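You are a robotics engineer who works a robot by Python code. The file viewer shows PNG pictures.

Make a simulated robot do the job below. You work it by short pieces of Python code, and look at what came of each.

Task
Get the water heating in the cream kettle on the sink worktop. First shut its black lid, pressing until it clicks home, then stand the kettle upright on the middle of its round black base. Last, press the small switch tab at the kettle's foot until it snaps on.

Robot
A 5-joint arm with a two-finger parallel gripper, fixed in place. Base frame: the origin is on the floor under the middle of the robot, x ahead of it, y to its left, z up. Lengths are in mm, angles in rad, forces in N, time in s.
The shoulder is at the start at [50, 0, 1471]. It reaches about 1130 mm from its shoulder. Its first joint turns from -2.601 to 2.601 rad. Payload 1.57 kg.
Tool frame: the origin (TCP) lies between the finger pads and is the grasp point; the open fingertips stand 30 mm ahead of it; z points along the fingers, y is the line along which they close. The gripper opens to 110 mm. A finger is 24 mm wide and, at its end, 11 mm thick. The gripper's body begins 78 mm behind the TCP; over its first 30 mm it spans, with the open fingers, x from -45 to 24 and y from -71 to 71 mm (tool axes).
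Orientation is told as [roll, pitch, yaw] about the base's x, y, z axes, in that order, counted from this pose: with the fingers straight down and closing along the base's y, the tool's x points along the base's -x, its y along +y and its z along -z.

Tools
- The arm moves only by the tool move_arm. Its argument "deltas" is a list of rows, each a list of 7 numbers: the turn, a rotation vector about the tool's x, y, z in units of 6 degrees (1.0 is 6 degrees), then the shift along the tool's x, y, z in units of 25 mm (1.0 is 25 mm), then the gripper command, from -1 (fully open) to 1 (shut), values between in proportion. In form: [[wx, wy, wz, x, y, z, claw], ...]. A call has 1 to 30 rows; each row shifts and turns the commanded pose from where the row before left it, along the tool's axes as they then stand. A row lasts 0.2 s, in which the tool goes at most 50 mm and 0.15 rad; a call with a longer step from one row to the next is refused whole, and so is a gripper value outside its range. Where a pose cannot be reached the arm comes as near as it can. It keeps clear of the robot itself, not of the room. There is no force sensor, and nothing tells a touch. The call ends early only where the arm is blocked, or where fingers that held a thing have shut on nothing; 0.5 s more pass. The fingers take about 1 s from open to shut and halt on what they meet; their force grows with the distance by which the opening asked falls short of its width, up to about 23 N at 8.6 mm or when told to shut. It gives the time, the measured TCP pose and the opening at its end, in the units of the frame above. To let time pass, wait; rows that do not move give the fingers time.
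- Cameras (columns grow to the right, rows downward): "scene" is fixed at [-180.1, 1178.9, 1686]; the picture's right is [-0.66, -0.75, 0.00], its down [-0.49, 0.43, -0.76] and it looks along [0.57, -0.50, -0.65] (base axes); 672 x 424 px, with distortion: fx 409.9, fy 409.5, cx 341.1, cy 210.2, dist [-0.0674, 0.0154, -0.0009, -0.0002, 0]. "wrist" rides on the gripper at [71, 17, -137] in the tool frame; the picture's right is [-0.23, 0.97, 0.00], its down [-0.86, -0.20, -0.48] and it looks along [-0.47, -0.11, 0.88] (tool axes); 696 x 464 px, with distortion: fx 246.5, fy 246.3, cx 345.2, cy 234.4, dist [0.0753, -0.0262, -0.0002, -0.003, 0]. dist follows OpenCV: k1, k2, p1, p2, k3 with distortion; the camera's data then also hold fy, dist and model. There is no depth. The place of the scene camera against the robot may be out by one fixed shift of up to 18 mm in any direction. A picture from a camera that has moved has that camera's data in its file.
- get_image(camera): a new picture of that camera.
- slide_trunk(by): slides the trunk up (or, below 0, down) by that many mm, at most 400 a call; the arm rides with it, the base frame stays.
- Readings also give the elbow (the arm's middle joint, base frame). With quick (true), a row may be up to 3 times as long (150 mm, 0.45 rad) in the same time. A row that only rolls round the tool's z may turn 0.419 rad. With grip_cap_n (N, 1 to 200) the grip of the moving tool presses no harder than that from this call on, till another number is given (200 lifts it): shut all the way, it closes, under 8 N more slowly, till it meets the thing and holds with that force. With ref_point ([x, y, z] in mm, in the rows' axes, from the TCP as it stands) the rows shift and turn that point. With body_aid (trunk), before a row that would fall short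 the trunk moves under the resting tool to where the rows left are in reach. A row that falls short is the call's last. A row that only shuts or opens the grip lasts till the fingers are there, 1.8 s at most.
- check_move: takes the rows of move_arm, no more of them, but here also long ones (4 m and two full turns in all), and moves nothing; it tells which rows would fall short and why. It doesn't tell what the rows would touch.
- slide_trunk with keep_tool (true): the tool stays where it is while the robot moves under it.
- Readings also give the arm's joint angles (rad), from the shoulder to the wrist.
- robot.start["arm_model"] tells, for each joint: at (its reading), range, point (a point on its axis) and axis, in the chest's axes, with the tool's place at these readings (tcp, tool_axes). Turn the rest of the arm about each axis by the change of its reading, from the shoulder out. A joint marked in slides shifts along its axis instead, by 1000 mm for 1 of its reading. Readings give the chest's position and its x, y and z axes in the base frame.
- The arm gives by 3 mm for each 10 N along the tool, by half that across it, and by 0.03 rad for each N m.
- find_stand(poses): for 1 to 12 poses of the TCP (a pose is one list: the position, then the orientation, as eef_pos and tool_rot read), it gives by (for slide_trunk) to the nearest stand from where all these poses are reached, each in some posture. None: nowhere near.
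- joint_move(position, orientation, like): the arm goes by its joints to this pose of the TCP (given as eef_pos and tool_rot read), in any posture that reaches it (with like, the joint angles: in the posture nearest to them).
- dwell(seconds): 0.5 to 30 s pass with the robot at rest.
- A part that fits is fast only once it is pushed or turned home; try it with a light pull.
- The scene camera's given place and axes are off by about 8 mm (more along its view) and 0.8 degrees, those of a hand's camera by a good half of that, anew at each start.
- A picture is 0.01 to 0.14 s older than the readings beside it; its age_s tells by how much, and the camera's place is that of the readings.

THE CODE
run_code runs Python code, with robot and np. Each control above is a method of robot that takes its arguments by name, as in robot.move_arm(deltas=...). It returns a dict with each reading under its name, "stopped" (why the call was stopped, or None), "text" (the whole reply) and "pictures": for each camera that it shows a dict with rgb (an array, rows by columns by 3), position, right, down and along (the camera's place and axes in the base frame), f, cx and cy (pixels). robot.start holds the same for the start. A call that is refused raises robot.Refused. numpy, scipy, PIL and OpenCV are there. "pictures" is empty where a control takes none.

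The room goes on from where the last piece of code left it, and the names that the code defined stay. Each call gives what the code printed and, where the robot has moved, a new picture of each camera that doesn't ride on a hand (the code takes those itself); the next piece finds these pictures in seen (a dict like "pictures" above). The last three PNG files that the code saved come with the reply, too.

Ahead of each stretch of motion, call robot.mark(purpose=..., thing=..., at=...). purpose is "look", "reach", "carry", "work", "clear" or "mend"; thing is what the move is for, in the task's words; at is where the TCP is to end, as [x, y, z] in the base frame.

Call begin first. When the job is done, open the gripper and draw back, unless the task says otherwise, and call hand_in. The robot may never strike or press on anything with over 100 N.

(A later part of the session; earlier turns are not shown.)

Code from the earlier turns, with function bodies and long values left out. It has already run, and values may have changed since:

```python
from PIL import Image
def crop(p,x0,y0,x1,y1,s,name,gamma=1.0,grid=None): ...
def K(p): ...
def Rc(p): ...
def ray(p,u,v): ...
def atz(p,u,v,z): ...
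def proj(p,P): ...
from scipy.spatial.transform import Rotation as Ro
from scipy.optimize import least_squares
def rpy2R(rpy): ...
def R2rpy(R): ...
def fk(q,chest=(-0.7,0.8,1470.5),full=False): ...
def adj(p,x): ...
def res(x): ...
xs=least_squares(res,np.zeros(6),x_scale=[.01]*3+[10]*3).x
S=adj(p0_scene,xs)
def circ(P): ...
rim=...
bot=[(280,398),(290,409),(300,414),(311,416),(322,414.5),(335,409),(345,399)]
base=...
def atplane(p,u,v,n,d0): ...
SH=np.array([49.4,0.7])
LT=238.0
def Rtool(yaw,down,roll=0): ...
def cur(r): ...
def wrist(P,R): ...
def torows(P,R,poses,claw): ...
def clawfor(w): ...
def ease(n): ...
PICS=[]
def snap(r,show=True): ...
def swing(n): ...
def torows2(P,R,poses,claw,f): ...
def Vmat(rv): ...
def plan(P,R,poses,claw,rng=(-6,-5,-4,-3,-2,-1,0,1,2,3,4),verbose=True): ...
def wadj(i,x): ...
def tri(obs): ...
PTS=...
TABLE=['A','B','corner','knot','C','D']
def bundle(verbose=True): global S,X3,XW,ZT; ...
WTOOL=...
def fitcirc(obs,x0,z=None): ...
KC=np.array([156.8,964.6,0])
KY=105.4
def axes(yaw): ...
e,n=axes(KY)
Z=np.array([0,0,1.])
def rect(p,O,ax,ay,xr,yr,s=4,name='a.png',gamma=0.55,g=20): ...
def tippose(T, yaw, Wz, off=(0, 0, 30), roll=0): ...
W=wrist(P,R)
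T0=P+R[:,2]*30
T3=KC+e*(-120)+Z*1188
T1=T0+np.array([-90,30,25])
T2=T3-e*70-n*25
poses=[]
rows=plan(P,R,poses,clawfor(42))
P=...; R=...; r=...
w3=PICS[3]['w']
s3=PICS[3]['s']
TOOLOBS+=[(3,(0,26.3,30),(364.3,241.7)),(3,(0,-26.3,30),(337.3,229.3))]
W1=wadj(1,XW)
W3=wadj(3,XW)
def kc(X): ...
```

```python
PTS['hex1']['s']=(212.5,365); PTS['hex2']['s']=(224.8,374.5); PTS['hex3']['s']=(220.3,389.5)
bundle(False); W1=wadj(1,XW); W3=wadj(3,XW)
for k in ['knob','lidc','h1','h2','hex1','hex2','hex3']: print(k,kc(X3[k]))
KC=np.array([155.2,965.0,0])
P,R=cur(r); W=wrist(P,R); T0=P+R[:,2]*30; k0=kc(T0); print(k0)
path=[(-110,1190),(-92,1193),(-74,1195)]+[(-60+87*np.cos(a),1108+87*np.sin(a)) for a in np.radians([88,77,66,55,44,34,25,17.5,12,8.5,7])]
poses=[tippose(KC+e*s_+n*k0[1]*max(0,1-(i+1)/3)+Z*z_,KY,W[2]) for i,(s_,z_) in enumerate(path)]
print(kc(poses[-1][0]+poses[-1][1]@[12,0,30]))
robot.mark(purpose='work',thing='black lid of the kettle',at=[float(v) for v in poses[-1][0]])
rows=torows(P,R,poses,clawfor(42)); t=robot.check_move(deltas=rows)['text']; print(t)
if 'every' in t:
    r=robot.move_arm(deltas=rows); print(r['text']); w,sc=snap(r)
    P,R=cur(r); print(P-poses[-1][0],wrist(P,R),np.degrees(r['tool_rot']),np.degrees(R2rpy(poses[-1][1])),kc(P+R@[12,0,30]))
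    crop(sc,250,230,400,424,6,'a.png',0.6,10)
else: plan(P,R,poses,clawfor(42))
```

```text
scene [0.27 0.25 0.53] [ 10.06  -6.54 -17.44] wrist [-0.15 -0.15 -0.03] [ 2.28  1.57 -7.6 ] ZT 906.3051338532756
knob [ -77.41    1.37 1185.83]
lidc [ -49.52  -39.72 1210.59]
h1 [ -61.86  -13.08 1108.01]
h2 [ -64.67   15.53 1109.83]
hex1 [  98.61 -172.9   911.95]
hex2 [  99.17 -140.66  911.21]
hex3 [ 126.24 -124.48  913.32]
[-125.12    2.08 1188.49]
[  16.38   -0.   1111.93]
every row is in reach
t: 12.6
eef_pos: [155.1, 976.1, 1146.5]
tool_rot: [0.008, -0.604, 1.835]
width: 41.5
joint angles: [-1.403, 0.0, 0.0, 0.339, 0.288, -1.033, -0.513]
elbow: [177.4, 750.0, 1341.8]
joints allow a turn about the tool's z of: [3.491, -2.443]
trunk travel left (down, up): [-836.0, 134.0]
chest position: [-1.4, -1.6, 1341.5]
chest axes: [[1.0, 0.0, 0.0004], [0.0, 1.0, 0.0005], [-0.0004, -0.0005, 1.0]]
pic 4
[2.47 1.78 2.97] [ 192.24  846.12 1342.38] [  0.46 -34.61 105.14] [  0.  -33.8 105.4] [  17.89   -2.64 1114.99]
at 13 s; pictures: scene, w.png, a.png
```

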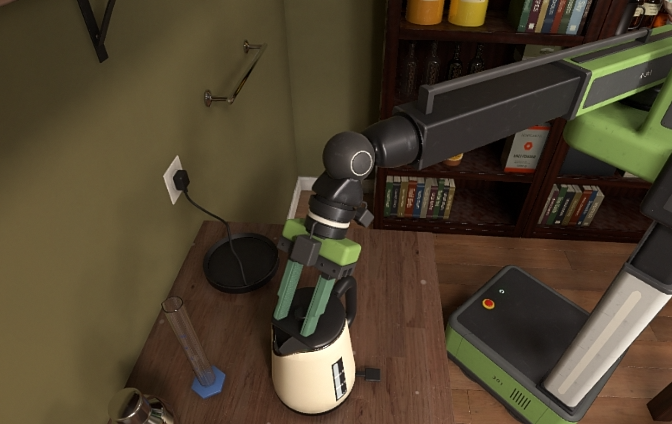

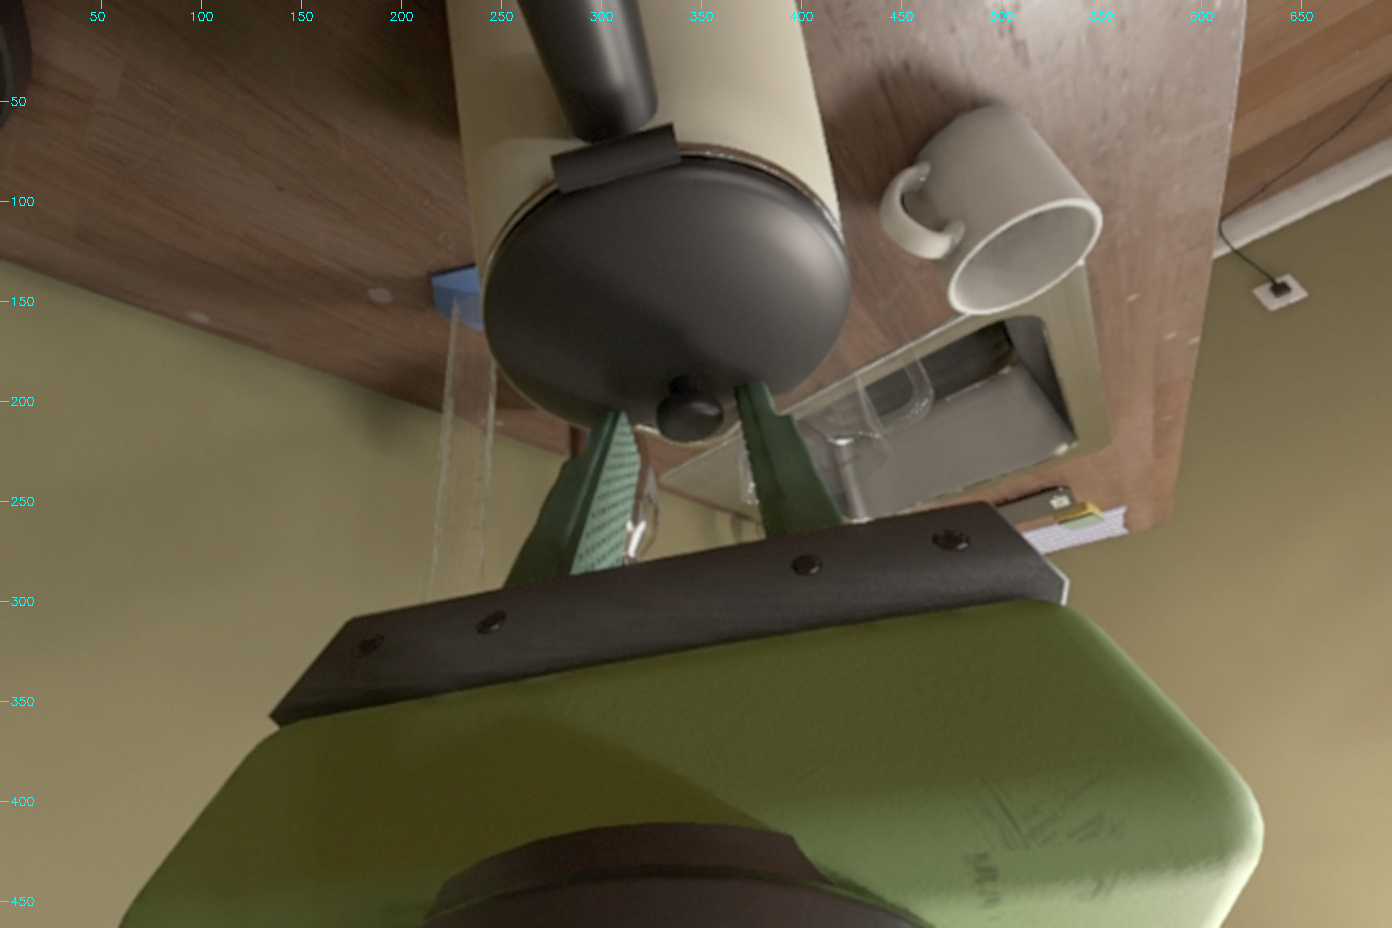

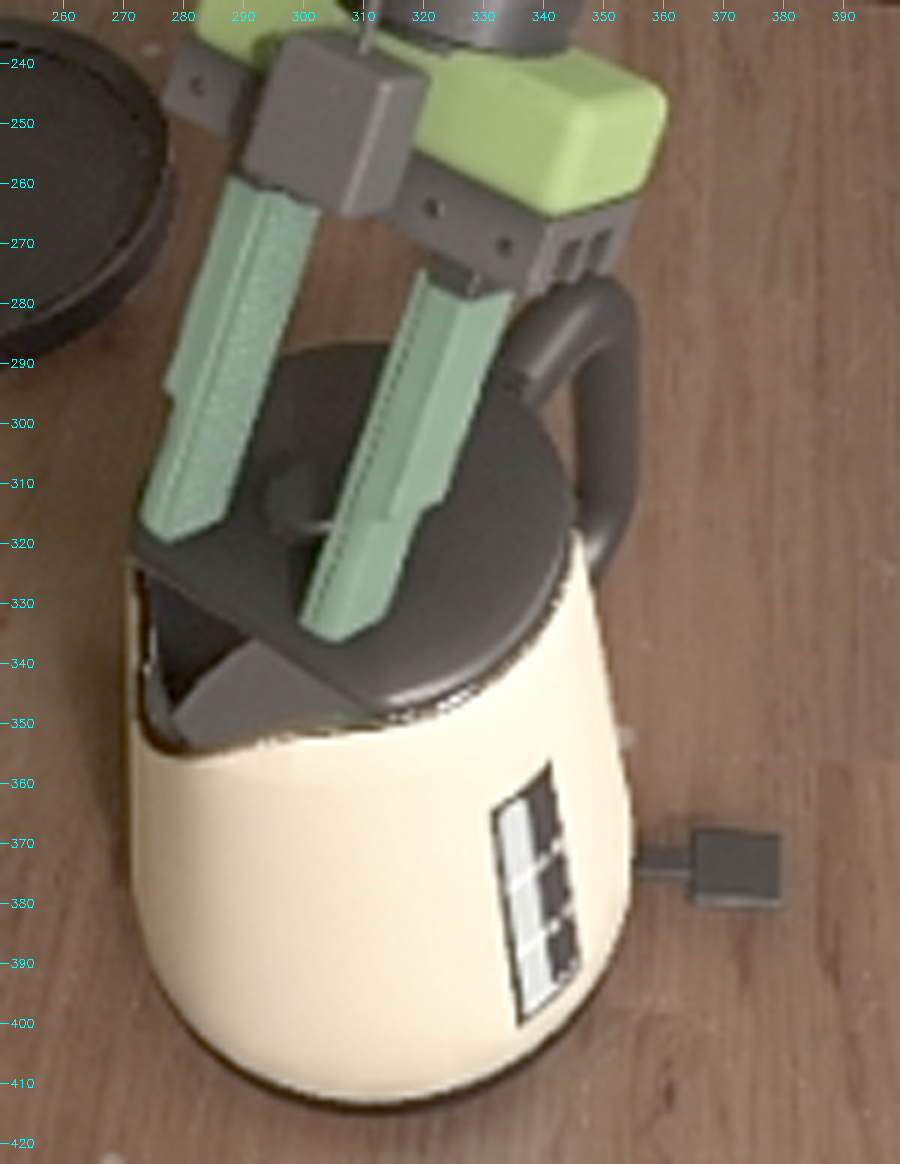

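```python
Pp,Rp=cur(r)
robot.mark(purpose='work',thing='black lid of the kettle',at=[float(v) for v in Pp-Z*2])
r=robot.slide_trunk(by=-4); print(r['text']); w,sc=snap(r,False)
P,R=cur(r); print(P-Pp,wrist(P,R),np.degrees(r['tool_rot']),kc(P+R@[12,0,30]))
a=crop(PICS[4]['s'],260,270,365,370,7,'a.png',0.6,10); b=crop(sc,260,270,365,370,7,'a.png',0.6,10); Image.fromarray(np.hstack([a,b])).save('a.png')
a=crop(PICS[4]['w'],230,50,440,240,3,'b.png',0.6,10); b=crop(w,230,50,440,240,3,'b.png',0.6,10); Image.fromarray(np.hstack([a,b])).save('b.png')
```

```text
t: 13.3
eef_pos: [155.6, 976.8, 1146.7]
tool_rot: [0.014, -0.62, 1.828]
width: 41.1
joint angles: [-1.401, 0.0, 0.0, 0.339, 0.302, -1.023, -0.517]
elbow: [178.8, 745.9, 1336.9]
trunk travel left (down, up): [-832.0, 138.0]
chest position: [0.5, -3.1, 1338.0]
chest axes: [[1.0, 0.0, 0.0006], [0.0, 1.0, 0.0021], [-0.0006, -0.0021, 1.0]]
pic 5
[0.5 0.7 0.2] [ 194.    843.92 1340.38] [  0.8  -35.52 104.74] [  18.94   -3.19 1115.31]
at 13 s; pictures: scene, a.png, b.png
```

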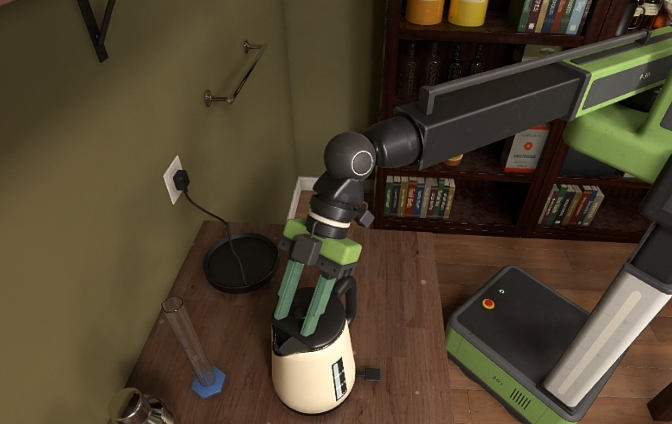

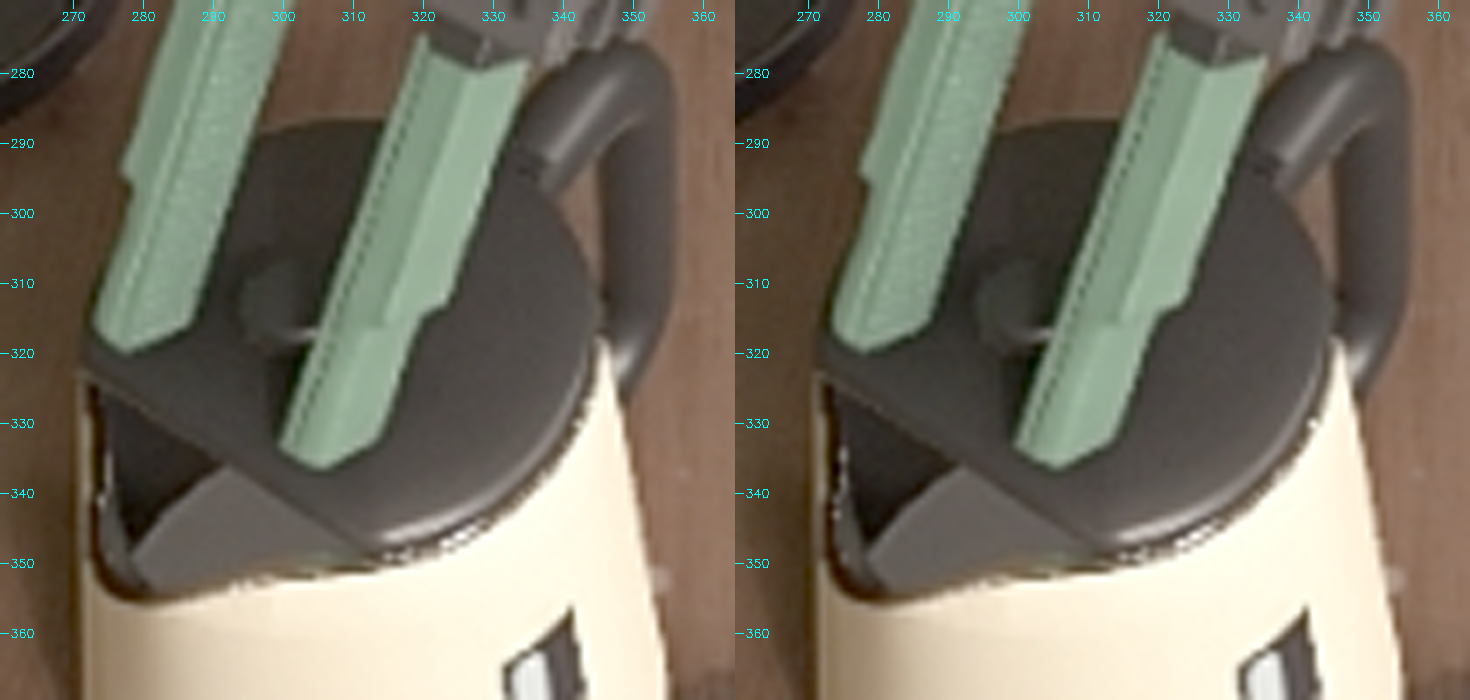

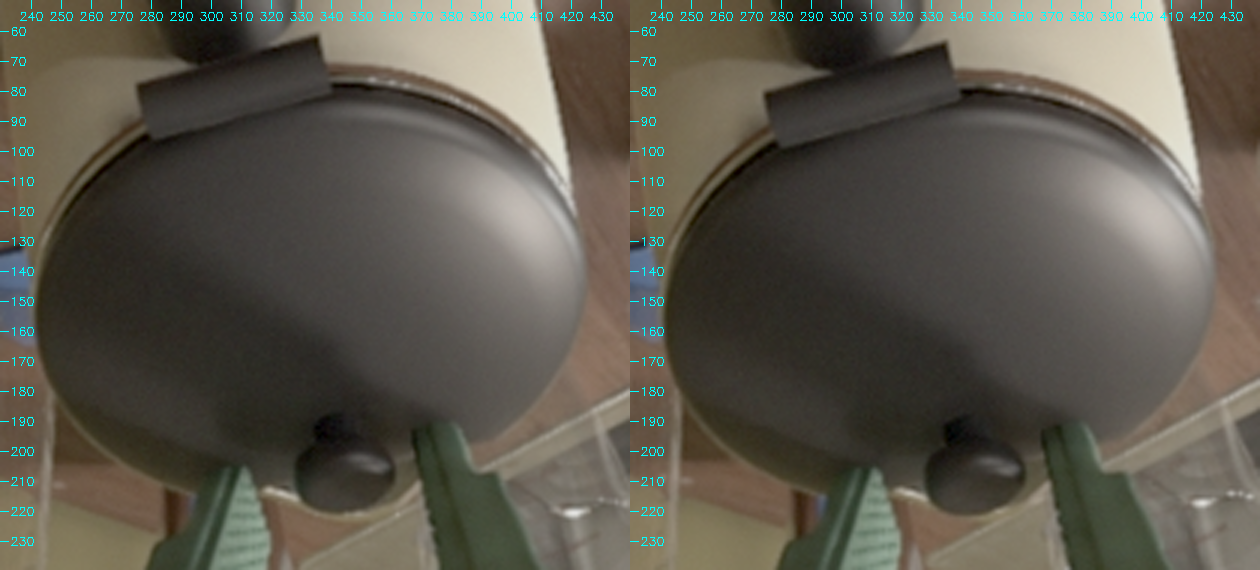

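```python
W4=wadj(4,XW)
a=rect(W1,KC,e,Z,(-170,-30),(920,1130),4,None,g=10); b=rect({**S,'rgb':PICS[4]['s']['rgb']},KC,e,Z,(-170,-30),(920,1130),4,None,g=10)
Image.fromarray(np.hstack([a,b])).save('a.png')
print('bar',[kc(tri([(S,(351,v)),(W1,q)])) for v,q in [(297,(582,162)),(308,(566,137))]])
for q in [(258,1),(316,1),(270,32),(322,24)]: print(q,kc(atz(W4,*q,1087)))
def band(P,R,d):
    ok=[dz for dz in range(-12,13,1) if (lambda t:'every' in t or 'another posture' in t)(robot.check_move(deltas=torows(P,R,[(P+d+Z*dz,R)],0.2))['text'])]
    return ok
print(band(P,R,np.zeros(3))); print(band(P,R,-e*200)); print(band(P,R,-n*200-e*50))
```

```text
bar [array([-110.78,    9.55, 1042.33]), array([-113.22,   10.12, 1004.77])]
(258, 1) [ -86.85  -10.73 1087.  ]
(316, 1) [ -81.51   12.16 1087.  ]
(270, 32) [ -76.21  -10.86 1087.  ]
(322, 24) [ -73.53   12.46 1087.  ]
[-3, -2, -1, 0, 1, 2, 3]
[-6, -5, -4, -3]
[]
at 13 s; pictures: scene, a.png
```

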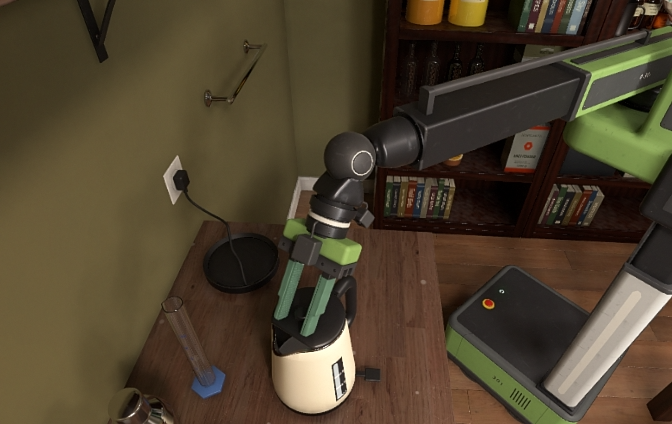

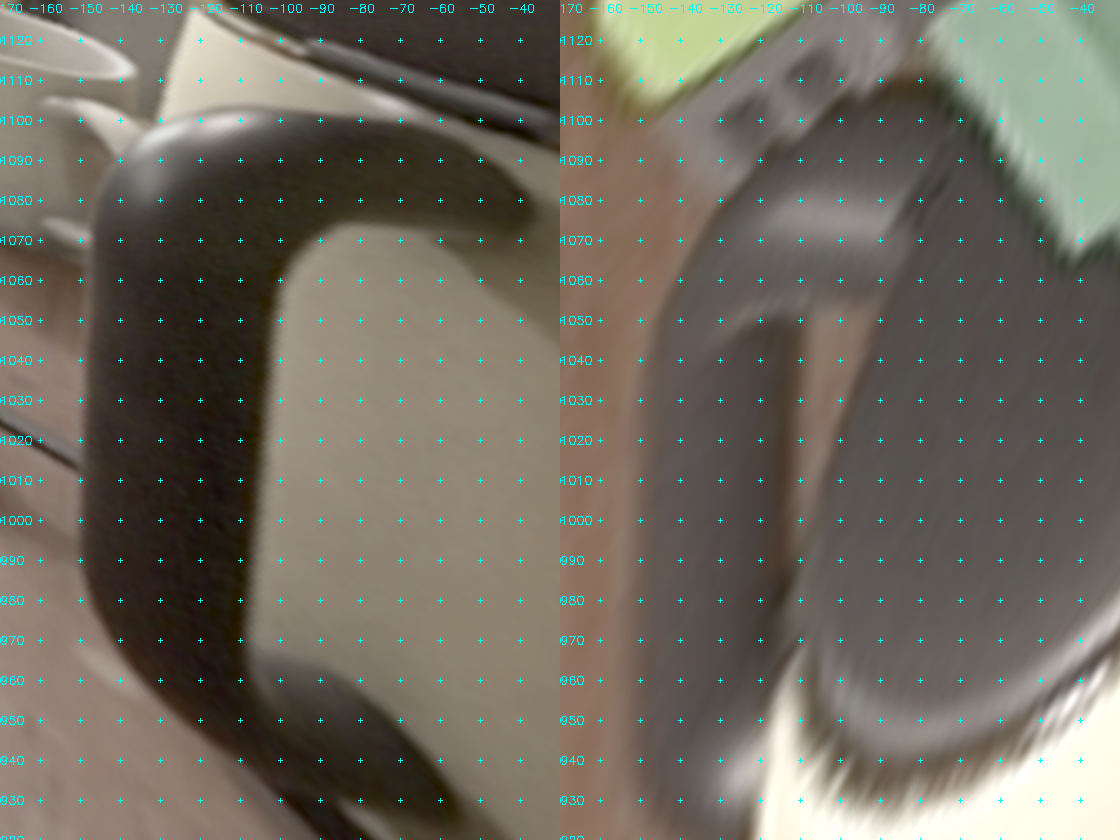

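```python
Pc=poses[-1][0]-Z*4+np.array([1,0.5,0.6]); Rc_=Rtool(KY,56.0)
Wz=wrist(Pc,Rc_)[2]; print(Wz,kc(Pc+Rc_[:,2]*30))
path=[(24,1122),(19,1135),(8,1145),(-12,1149),(-38,1145),(-64,1133),(-87,1115),(-104,1096),(-115,1081),(-120,1073.5)]
ps=[tippose(KC+e*s_+n*1+Z*z_,KY,Wz) for s_,z_ in path]
def wpose(sxy,yaw,down,Wz,off=(0,0,0),roll=0):
    Rt=Rtool(yaw,down,roll); v=Rt@(np.array(off,float)+[0,0,LT]); Wt=np.r_[sxy[:2]-v[:2],Wz]; return Wt+Rt[:,2]*LT,Rt
ps+=[wpose(KC+e*-122+n*1,KY,d,Wz,(0,0,30)) for d in (84.5,86.5)]
print([round(float(np.degrees(np.arcsin(-Rr[2,2]))),1) for p,Rr in ps])
robot.mark(purpose='reach',thing='handle of the cream kettle',at=[float(v) for v in np.r_[ps[-1][0][:2],1026]])
rows=torows(Pc,Rc_,ps,[clawfor(42)]*2+[clawfor(50)]*(len(ps)-2)); t=robot.check_move(deltas=rows)['text']; print(t)
if 'every' not in t: rows=plan(Pc,Rc_,ps,[clawfor(42)]*2+[clawfor(50)]*(len(ps)-2))
if rows:
    r=robot.move_arm(deltas=rows); print(r['text']); w,sc=snap(r)
    P,R=cur(r); print(P-ps[-1][0],wrist(P,R),np.degrees(r['tool_rot']),np.degrees(R2rpy(ps[-1][1])),kc(P))
    a=crop(PICS[5]['s'],260,270,365,370,7,'a.png',0.6,10); b=crop(sc,260,270,365,370,7,'a.png',0.6,10); Image.fromarray(np.hstack([a,b])).save('a.png')
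```

```text
1337.44425749621 [  26.66   -1.1  1115.26]
[53.5, 49.1, 45.9, 44.7, 45.9, 49.7, 56.1, 64.3, 73.1, 80.0, 84.5, 86.5]
every row is in reach
Traceback (most recent call last):
  File "code21", line 13, in <module>
    r=robot.move_arm(deltas=rows); print(r['text']); w,sc=snap(r)
Refused: row 9 steps farther than a row can; nothing moved
at 13 s; pictures: scene
```

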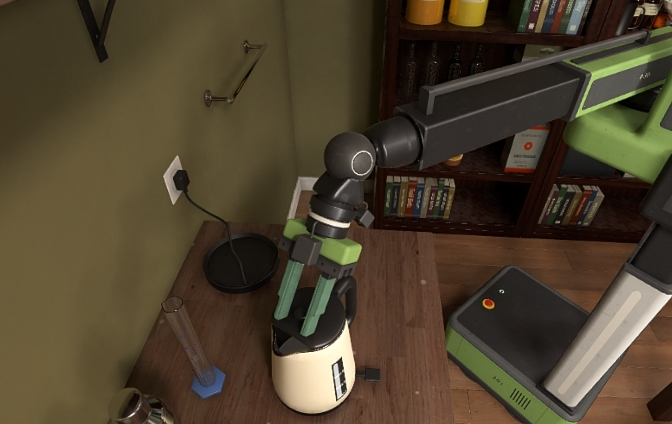

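```python
sd=[(24,53.5),(19,49.1),(8,45.9),(-12,44.7),(-36,45.9),(-58,48.7),(-76,53),(-91,58.5),(-103,64.5),(-111,70.5),(-117,76),(-120,81),(-121.5,84.5),(-122,86.5)]
ps=[wpose(KC+e*s_+n*1,KY,d,Wz,(0,0,30)) for s_,d in sd]
cl=[clawfor(42)]*2+[clawfor(50)]*(len(ps)-2)
rows=torows(Pc,Rc_,ps,cl); t=robot.check_move(deltas=rows)['text']; print(t)
if 'every' not in t: rows=plan(Pc,Rc_,ps,cl)
if rows:
    r=robot.move_arm(deltas=rows); print(r['text']); w,sc=snap(r)
    P,R=cur(r); print(P-ps[-1][0],wrist(P,R),np.degrees(r['tool_rot']),np.degrees(R2rpy(ps[-1][1])),kc(P))
    a=crop(PICS[5]['s'],260,270,365,370,7,'a.png',0.6,10); b=crop(sc,260,270,365,370,7,'a.png',0.6,10); Image.fromarray(np.hstack([a,b])).save('a.png')
```

```text
every row is in reach
t: 16.5
eef_pos: [187.6, 846.4, 1097.9]
tool_rot: [0.004, -0.063, 1.835]
width: 49.9
joint angles: [-1.4, 0.0, 0.0, 0.323, 0.03, -1.515, -0.436]
elbow: [175.2, 732.4, 1337.5]
joints allow a turn about the tool's z of: [3.316, -2.443]
trunk travel left (down, up): [-832.0, 138.0]
chest position: [-0.2, -0.5, 1336.3]
chest axes: [[1.0, 0.0, 0.0002], [0.0, 1.0, -0.0002], [-0.0002, 0.0002, 1.0]]
pic 6
[ 0.48  1.05 -1.99] [ 192.43  832.18 1335.43] [  0.23  -3.61 105.14] [ -0.   -3.5 105.4] [-122.95    0.26 1097.9 ]
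at 16 s; pictures: scene, w.png, a.png
```

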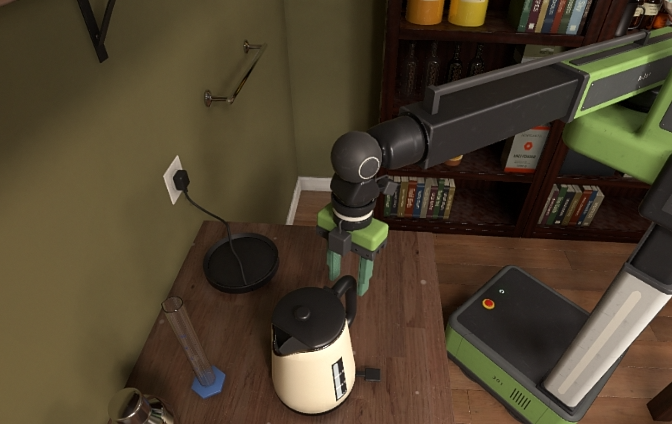

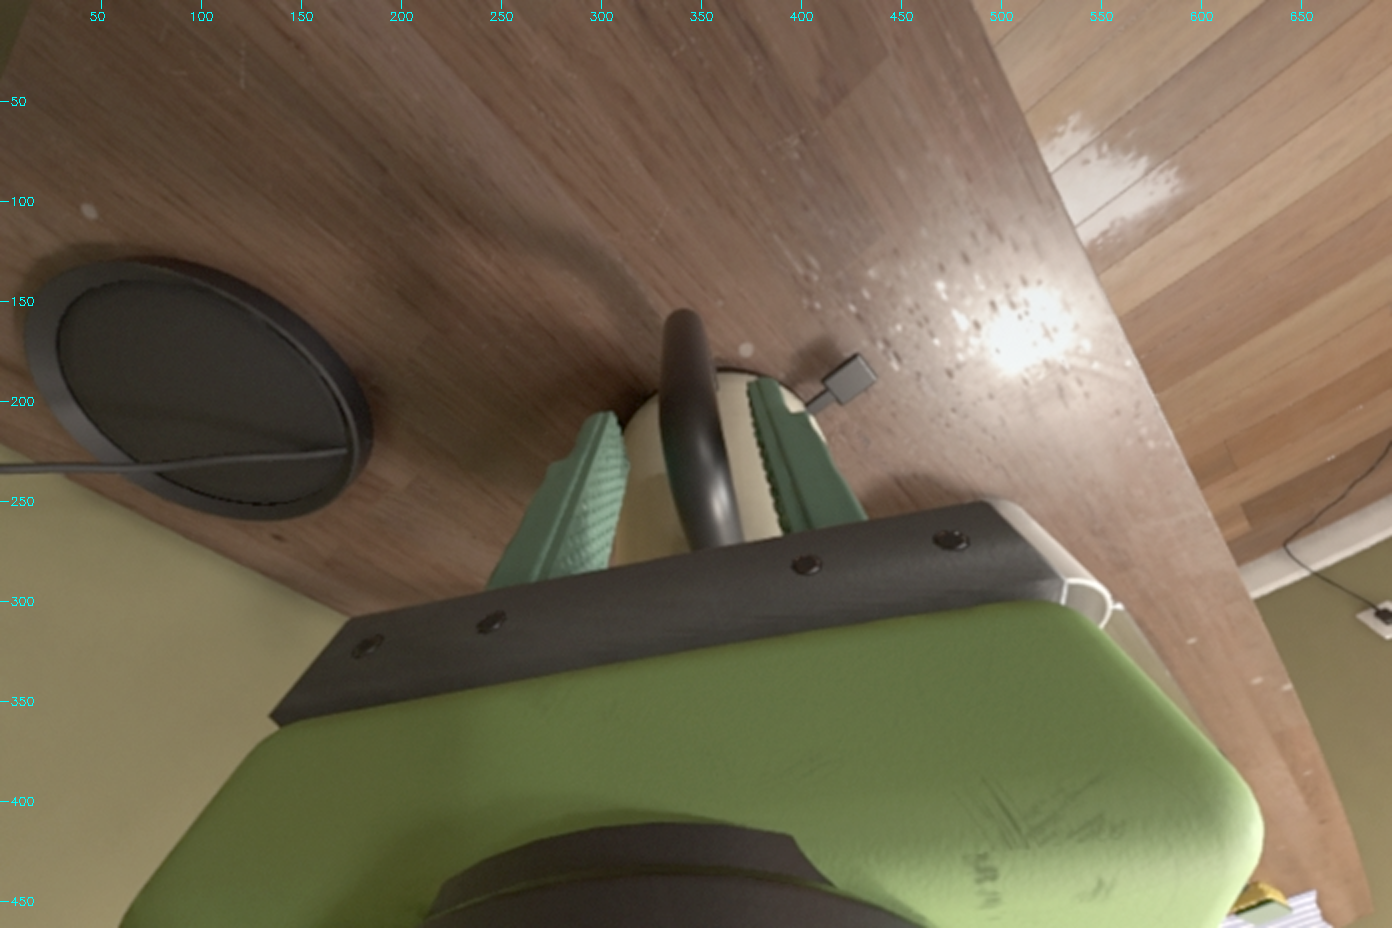

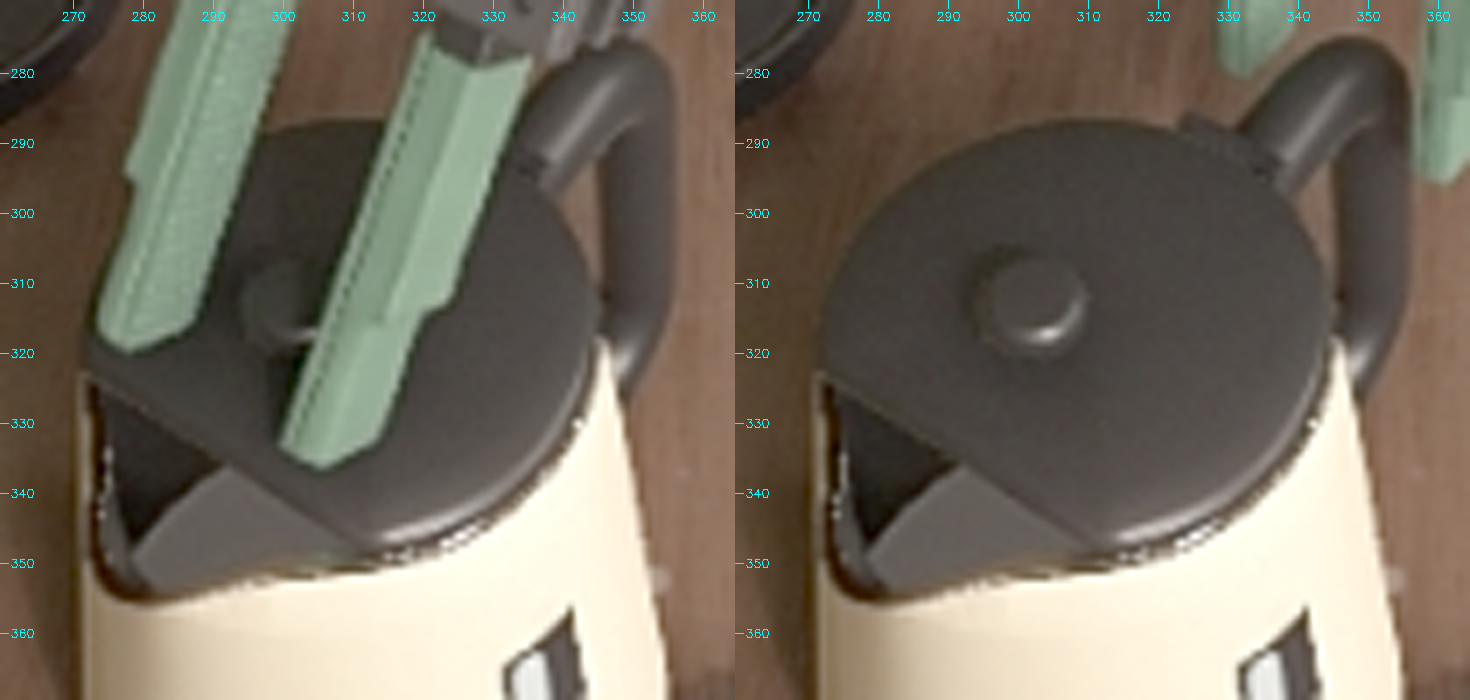

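```python
w6=PICS[6]['w']
crop(w6,0,90,210,290,6,'a.png',0.55,10)
crop(w6,290,140,450,280,7,'b.png',0.55,10)
PTS['A'][6]=(44,105.3); PTS['knot'][6]=(138,268); PTS['D'][6]=(372.7,174.5); PTS['cord'][6]=(173,224.5)
PTS['t1'][6]=(411,188.5); PTS['t2'][6]=(429.5,177); PTS['t3'][6]=(438,189); PTS['t4'][6]=(421,201)
PTS['C'][4]=(99,158.5); PTS['hex1'][4]=(215.5,137.5)
TOOLOBS+=[(6,(0,30.5,30),(360.6,293)),(6,(0,-30.5,30),(333.5,277))]
bundle()
W1,W3,W4,W6=[wadj(i,XW) for i in (1,3,4,6)]
```

```text
tool 2 [0.13 0.16]
tool 2 [0.19 0.03]
tool 0 [-0.37  0.18]
tool 0 [-0.24 -0.14]
tool 1 [-1.3   0.29]
tool 1 [-1.15  0.29]
tool 3 [0.4  0.89]
tool 3 [0.29 0.73]
tool 6 [ 1.36 -1.37]
tool 6 [ 0.62 -0.11]
wtool 2 [-2.93  0.36]
wtool 2 [-2.14 -1.16]
wtool 2 [-0.06 -0.1 ]
wtool 2 [-0.35 -0.79]
wtool 1 [-1.78  0.82]
wtool 1 [2.64 0.53]
wtool 1 [ 1.77 -0.32]
A [520.26 806.77 909.37] [-0.3  -0.2   0.03  0.22  0.13 -0.3 ]
B [639.61 980.19 909.38] [-0.08 -0.14  0.07 -0.07]
corner [704.69 915.68 909.31] [ 0.53 -0.77  0.17  0.63]
knot [ 510.71 1042.41  909.41] [-0.21  0.21  0.56  0.77 -0.69 -0.64  0.42  0.51]
C [ 465.66 1136.37  909.37] [-0.04 -0.34  0.27  0.2  -0.17 -0.39  0.14  0.23]
D [144.17 869.97 909.43] [-0.55  0.34 -0.25 -0.16  0.31 -0.35]
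t1 [ 95.44 881.94 934.35] [ 0.48 -0.55 -0.32 -0.88  0.18  1.73]
t2 [ 75.85 863.25 933.81] [ 0.32  0.38  0.14  0.54 -0.37 -0.47]
t3 [ 60.38 878.81 933.9 ] [-0.03  0.07 -0.18  0.44  0.26 -0.56]
t4 [ 79.18 898.57 932.75] [-0.14 -0.01  0.36 -0.62 -0.43  0.66]
lidc [ 208.2   925.01 1210.79] [-0.72 -0.6   0.14 -0.32  0.23 -0.08]
knob [ 176.19  887.37 1186.22] [-0.51 -0.15  0.15  0.01  0.04 -0.19]
cord [420.7  948.88 925.35] [ 0.73  0.69  0.04  0.23 -0.51  0.15  0.25  0.32]
wall [1585.89    4.96   25.33] [0.2  0.07 0.16 0.14]
hex1 [ 297.52 1097.96  914.35] [ 0.84 -0.25 -1.72  0.69  0.14 -0.89  0.38  0.65]
hex2 [ 266.45 1090.97  913.92] [-0.47 -0.27  0.28 -0.04  0.13 -0.27]
hex3 [ 243.85 1112.4   915.93] [-0.39 -0.15  0.47  0.56 -0.03 -0.74]
h1 [ 186.07  905.89 1108.6 ] [ 0.    0.11  0.   -0.09]
h2 [ 159.3   895.61 1110.39] [ 0.02  0.76  0.03 -0.6 ]
scene [0.03 0.11 0.61] [ 14.41 -11.97 -26.83] wrist [-0.12  0.05 -0.12] [ 2.19  2.04 -9.43] ZT 909.377445625345
at 16 s; pictures: a.png, b.png
```

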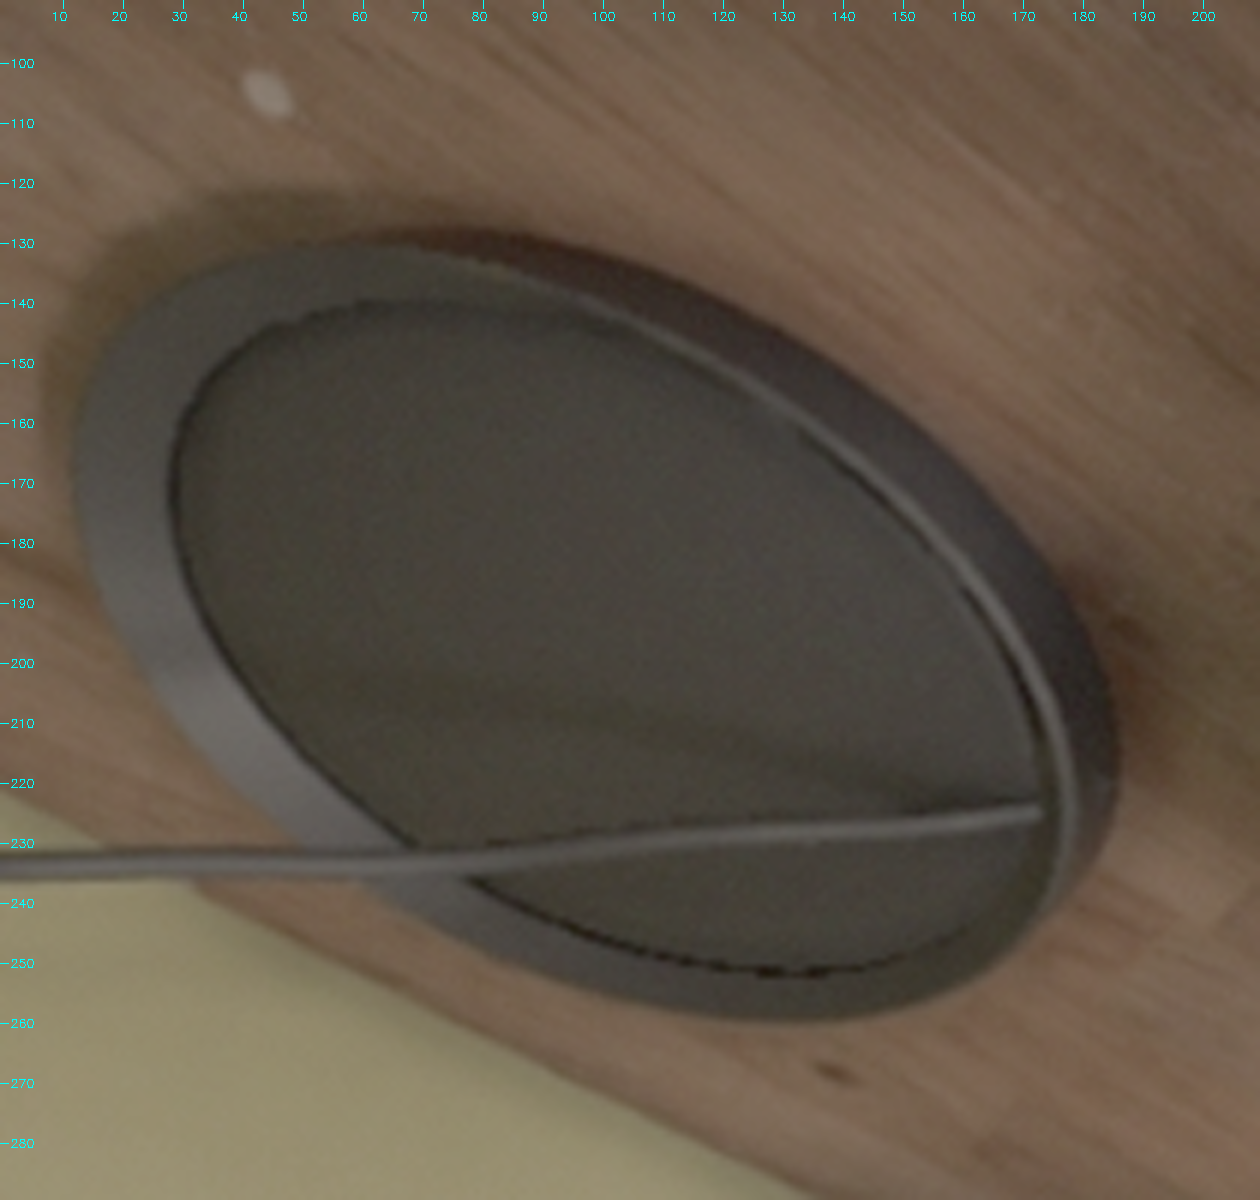

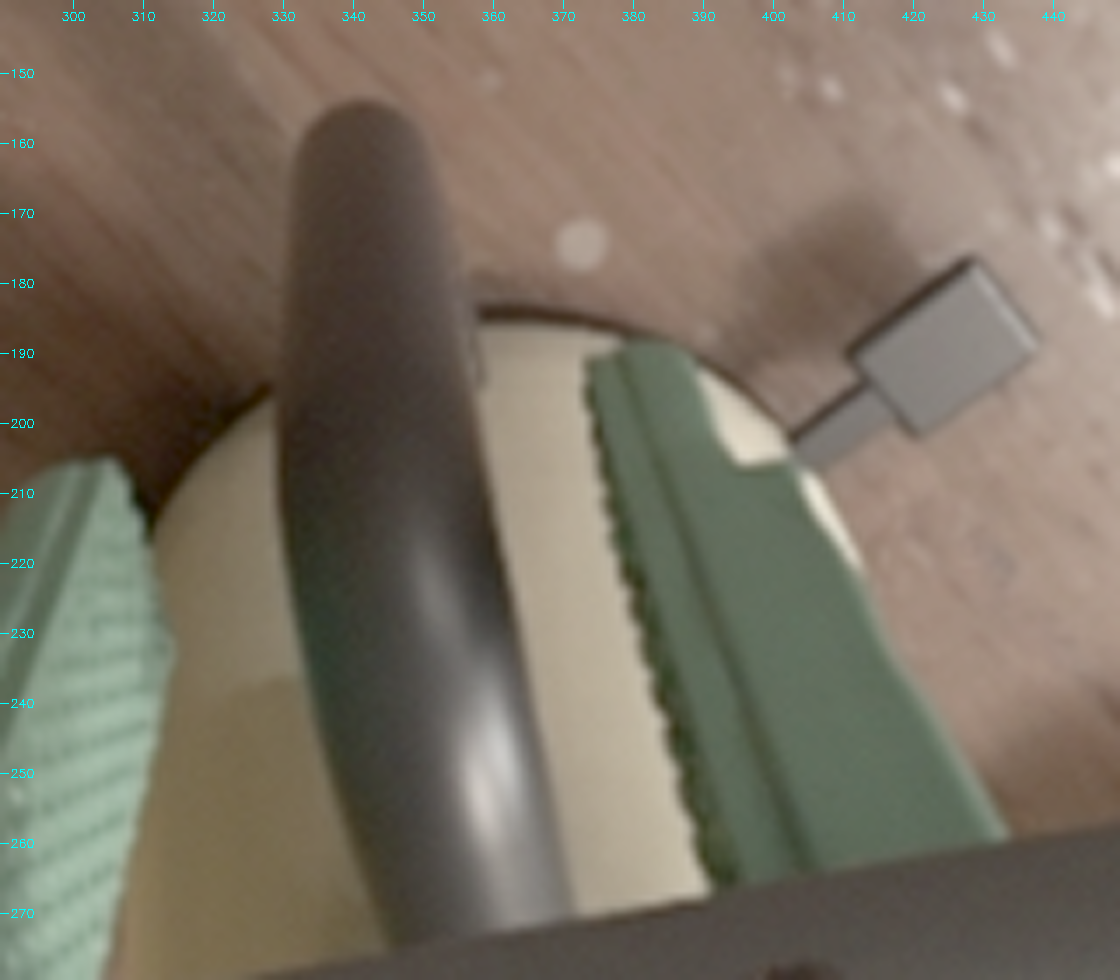

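```python
DP={}
def tpose(i,dp=None):
    P,R=cur(PICS[i]['r']); d=(DP if dp is None else dp).get(i,np.zeros(6))
    return P+d[3:],Ro.from_rotvec(d[:3]).as_matrix()@R
def wcam(i,xw=None,dp=None):
    p=wadj(i,XW if xw is None else xw); P,R=cur(PICS[i]['r']); d=(DP if dp is None else dp).get(i,np.zeros(6))
    return adj(p,np.r_[d[:3],d[3:]+np.cross(d[:3],p['position']-P)])
def bundle(verbose=True):
    global S,XW,ZT,X3,DP
    names=list(PTS); ids=sorted({k for n_ in names for k in PTS[n_] if k!='s'}|{o[0] for o in TOOLOBS})
    c0={'s':S,**{i:wcam(i) for i in ids}}; m=13+6*len(ids)
    x0=np.r_[xs,XW,ZT,np.zeros(6*len(ids)),np.concatenate([tri([(c0[k],uv) for k,uv in PTS[n_].items()]) for n_ in names])]
    getdp=lambda x:{i:x[13+6*j:19+6*j] for j,i in enumerate(ids)}
    def res(x,pr=False):
        dp=getdp(x); c={'s':adj(p0_scene,x[:6]),**{i:wcam(i,x[6:12],dp) for i in ids}}
        out=[x[:3]/0.009,x[3:6]/10,x[6:9]/0.005,x[9:12]/3]+[d/np.r_[[0.002]*3,[0.9]*3] for d in dp.values()]
        for i,pt,uv in TOOLOBS:
            P,R=tpose(i,dp); e_=proj(c['s'],P+R@np.array(pt))[0]-uv; out.append(e_/0.6)
            if pr: print('tool',i,e_)
        for i,pt,uv in WTOOL:
            P,R=tpose(i,dp); e_=proj(c[i],P+R@np.array(pt))[0]-uv; out.append(e_/1.2)
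            if pr: print('wtool',i,e_)
        for j,n_ in enumerate(names):
            X=x[m+3*j:m+3+3*j]; es=[]
            for k,uv in PTS[n_].items():
                e_=proj(c[k],X)[0]-uv; out.append(e_/0.6); es.append(e_)
            if n_ in TABLE: out.append([(X[2]-x[12])/0.3])
            if n_=='wall': out.append([X[2]/5])
            if pr: print(n_,X,np.array(es).ravel())
        return np.concatenate(out)
    sc=np.r_[[.005]*3,[5]*3,[.005]*3,[5]*4,([.002]*3+[1]*3)*len(ids),[5]*(3*len(names))]
    x=least_squares(res,x0,x_scale=sc,loss='soft_l1',f_scale=2,max_nfev=25).x
    if verbose: res(x,True)
    print('scene',np.degrees(x[:3]),x[3:6],'wrist',np.degrees(x[6:9]),x[9:12],'ZT',x[12])
    S=adj(p0_scene,x[:6]); XW=x[6:12]; ZT=x[12]; DP=getdp(x); X3={n_:x[m+3*j:m+3+3*j] for j,n_ in enumerate(names)}
    for i in ids: print(i,np.degrees(DP[i][:3]),DP[i][3:])
PTS['t1'][6]=(411.5,190.5); PTS['t2'][6]=(429,176.8); PTS['t4'][6]=(420.6,202.2)
bundle(False)
W1,W3,W4,W6=[wcam(i) for i in (1,3,4,6)]
BR=[(S,base),(W1,[(261,173),(266,158),(280,145.5),(300,138),(318,137),(340,141),(358,153),(368,170),(364,189),(350,203),(330,211),(290,209),(272,198)]),(W6,[(11.5,168),(18,146),(40,132.5),(70,130.5),(100,139),(130,156),(160,184),(177,215),(173,243),(155,256),(130,260),(100,255.5),(70,242),(40,222),(20,198)])]
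print('base rim',fitcirc(BR,[490,930,92,930]))
print('base seat',fitcirc([(S,[(207.7,265),(212,254),(222,244),(247,237),(262,239.5),(272,247)]),(W1,[(268,173),(272,186),(283,198),(315,207),(361,170),(352,154),(330,142.5)]),(W6,[(28.5,172),(33,152),(58,140),(33,193),(50,215),(90,241.5),(130,251.5),(155,247),(171,215),(157,186)])],[490,930,78,925]))
print('kettle rim',fitcirc([(S,rim),(W1,[(524.5,262),(532,253),(550,242.5),(570,234.5),(615,224.5),(630,225)]),(W3,[(297.5,171),(304,160),(316,151.5),(360,142.5),(375,144.5),(386,152)])],[145,977,60,1100]))
print('kettle bot',fitcirc([(S,bot),(W1,[(463,158),(470,146),(482,134),(500,122),(520,112)]),(W6,[(360,183.3),(375,185),(395,194.5),(325,196)])],[145,977,75,905],ZT+2))
P6,R6=tpose(6); print('tcp',kc(P6))
for z in [975,985,995]: print(kc(atz(W6,341,154,z)))
for q in [(329,200),(358.5,200),(331,170),(352.5,170)]: print(q,kc(atplane(W6,*q,e,KC@e-127)))
for q in [(297,45),(326,45)]: print(q,kc(atplane(W3,*q,e,KC@e-127)))
a=rect(W1,KC+n*0.5,e,Z,(-170,-30),(920,1130),4,None,g=10); b=rect({**S,'rgb':PICS[6]['s']['rgb']},KC+n*0.5,e,Z,(-170,-30),(920,1130),4,None,g=10)
Image.fromarray(np.hstack([a,b])).save('a.png')
```

```text
scene [0.19 0.12 0.58] [ 13.45 -11.47 -23.98] wrist [ 0.02 -0.02 -0.15] [ 2.    2.19 -7.58] ZT 908.3316169159398
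0 [ 0.  0. -0.] [-0.23 -0.12 -0.19]
1 [ 0.06 -0.03 -0.01] [-0.43 -0.41  0.62]
2 [-0.01 -0.04  0.  ] [ 0.14  0.09 -0.05]
3 [-0.12  0.02  0.05] [ 0.64 -0.61 -0.42]
4 [ 0.03 -0.01  0.  ] [-0.04  0.32  0.34]
6 [-0.02 -0.02 -0.01] [-0.15  0.86 -0.19]
base rim (array([495.39, 919.42,  89.72, 930.45]), np.float64(2.968572470301993))
base seat (array([495.1 , 918.83,  78.44, 925.18]), np.float64(2.5992383808210207))
kettle rim (array([ 155.86,  961.56,   57.92, 1103.12]), np.float64(2.4934480291087553))
kettle bot (array([157.42, 961.45,  77.85, 905.  ]), np.float64(2.5953708638907926))
tcp [-122.07    0.18 1097.71]
[-139.84    2.82  975.  ]
[-142.28    3.4   985.  ]
[-144.72    3.98  995.  ]
(329, 200) [-127.    -10.42 1055.56]
(358.5, 200) [-127.     12.93 1067.8 ]
(331, 170) [-127.    -11.3   977.98]
(352.5, 170) [-127.     11.41  994.69]
(297, 45) [-127.    -11.21 1047.33]
(326, 45) [-127.     11.76 1054.13]
at 16 s; pictures: a.png
```

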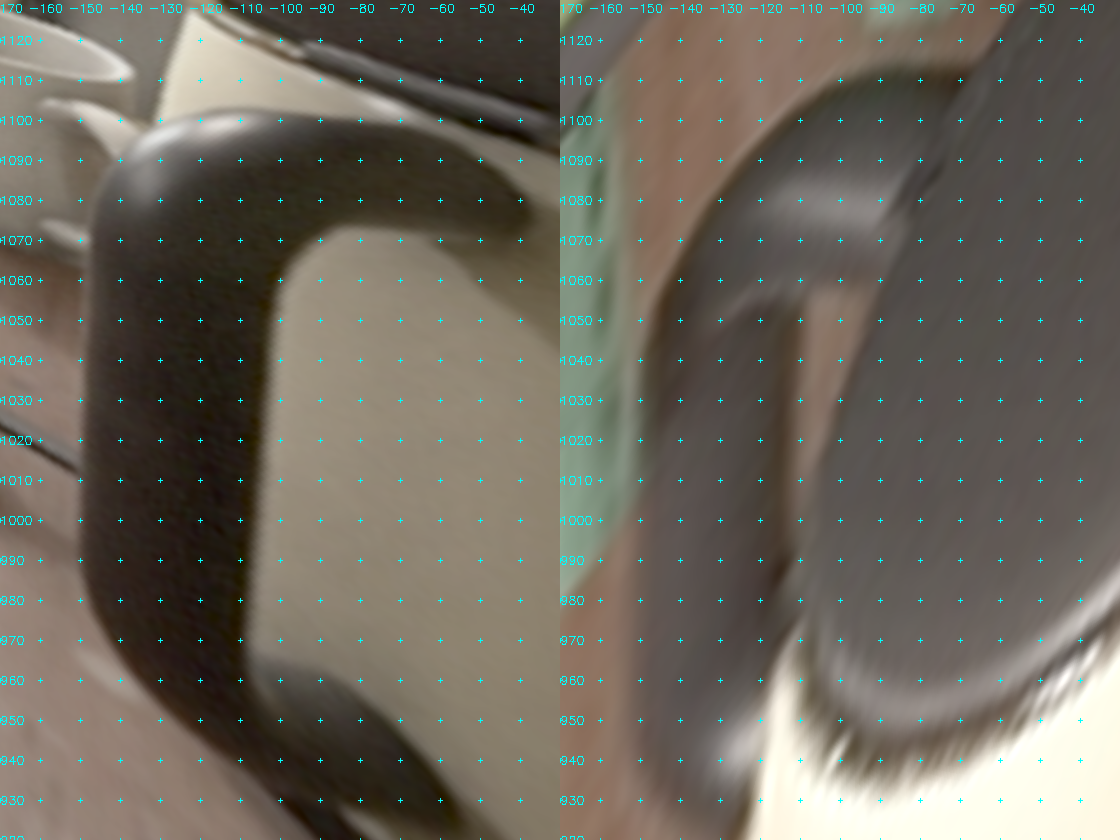

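```python
robot.mark(purpose='reach',thing='handle of the cream kettle',at=[float(v) for v in KC+e*-127+Z*1026])
r=robot.slide_trunk(by=-72); P,R=cur(r); print(kc(P),r['stopped'])
Wz=wrist(P,R)[2]
g=wpose(KC+e*-127+n*0.4,KY,89,Wz)
rows=torows(P,R,[g],clawfor(36))+[[0,0,0,0,0,0,1]]
t=robot.check_move(deltas=rows)['text']; print(t)
r=robot.move_arm(deltas=rows); print(r['text']); w,sc=snap(r)
P,R=cur(r); print(kc(P),np.degrees(r['tool_rot']))
crop(sc,250,230,400,424,6,'a.png',0.6,10)
```

```text
[-123.72   -1.81 1027.5 ] None
every row is in reach
t: 18.8
eef_pos: [187.7, 842.3, 1027.2]
tool_rot: [0.0, -0.027, 1.84]
width: 24.0
joint angles: [-1.405, 0.0, 0.0, 0.33, 0.01, -1.548, -0.433]
elbow: [173.6, 738.4, 1267.1]
joints allow a turn about the tool's z of: [3.316, -2.443]
trunk travel left (down, up): [-760.0, 210.0]
chest position: [-0.6, -0.0, 1265.9]
chest axes: [[1.0, 0.0, 0.0002], [0.0, 1.0, 0.0003], [-0.0002, -0.0003, 1.0]]
pic 7
[-126.93    1.25 1027.2 ] [  0.    -1.55 105.42]
at 19 s; pictures: scene, w.png, a.png
```

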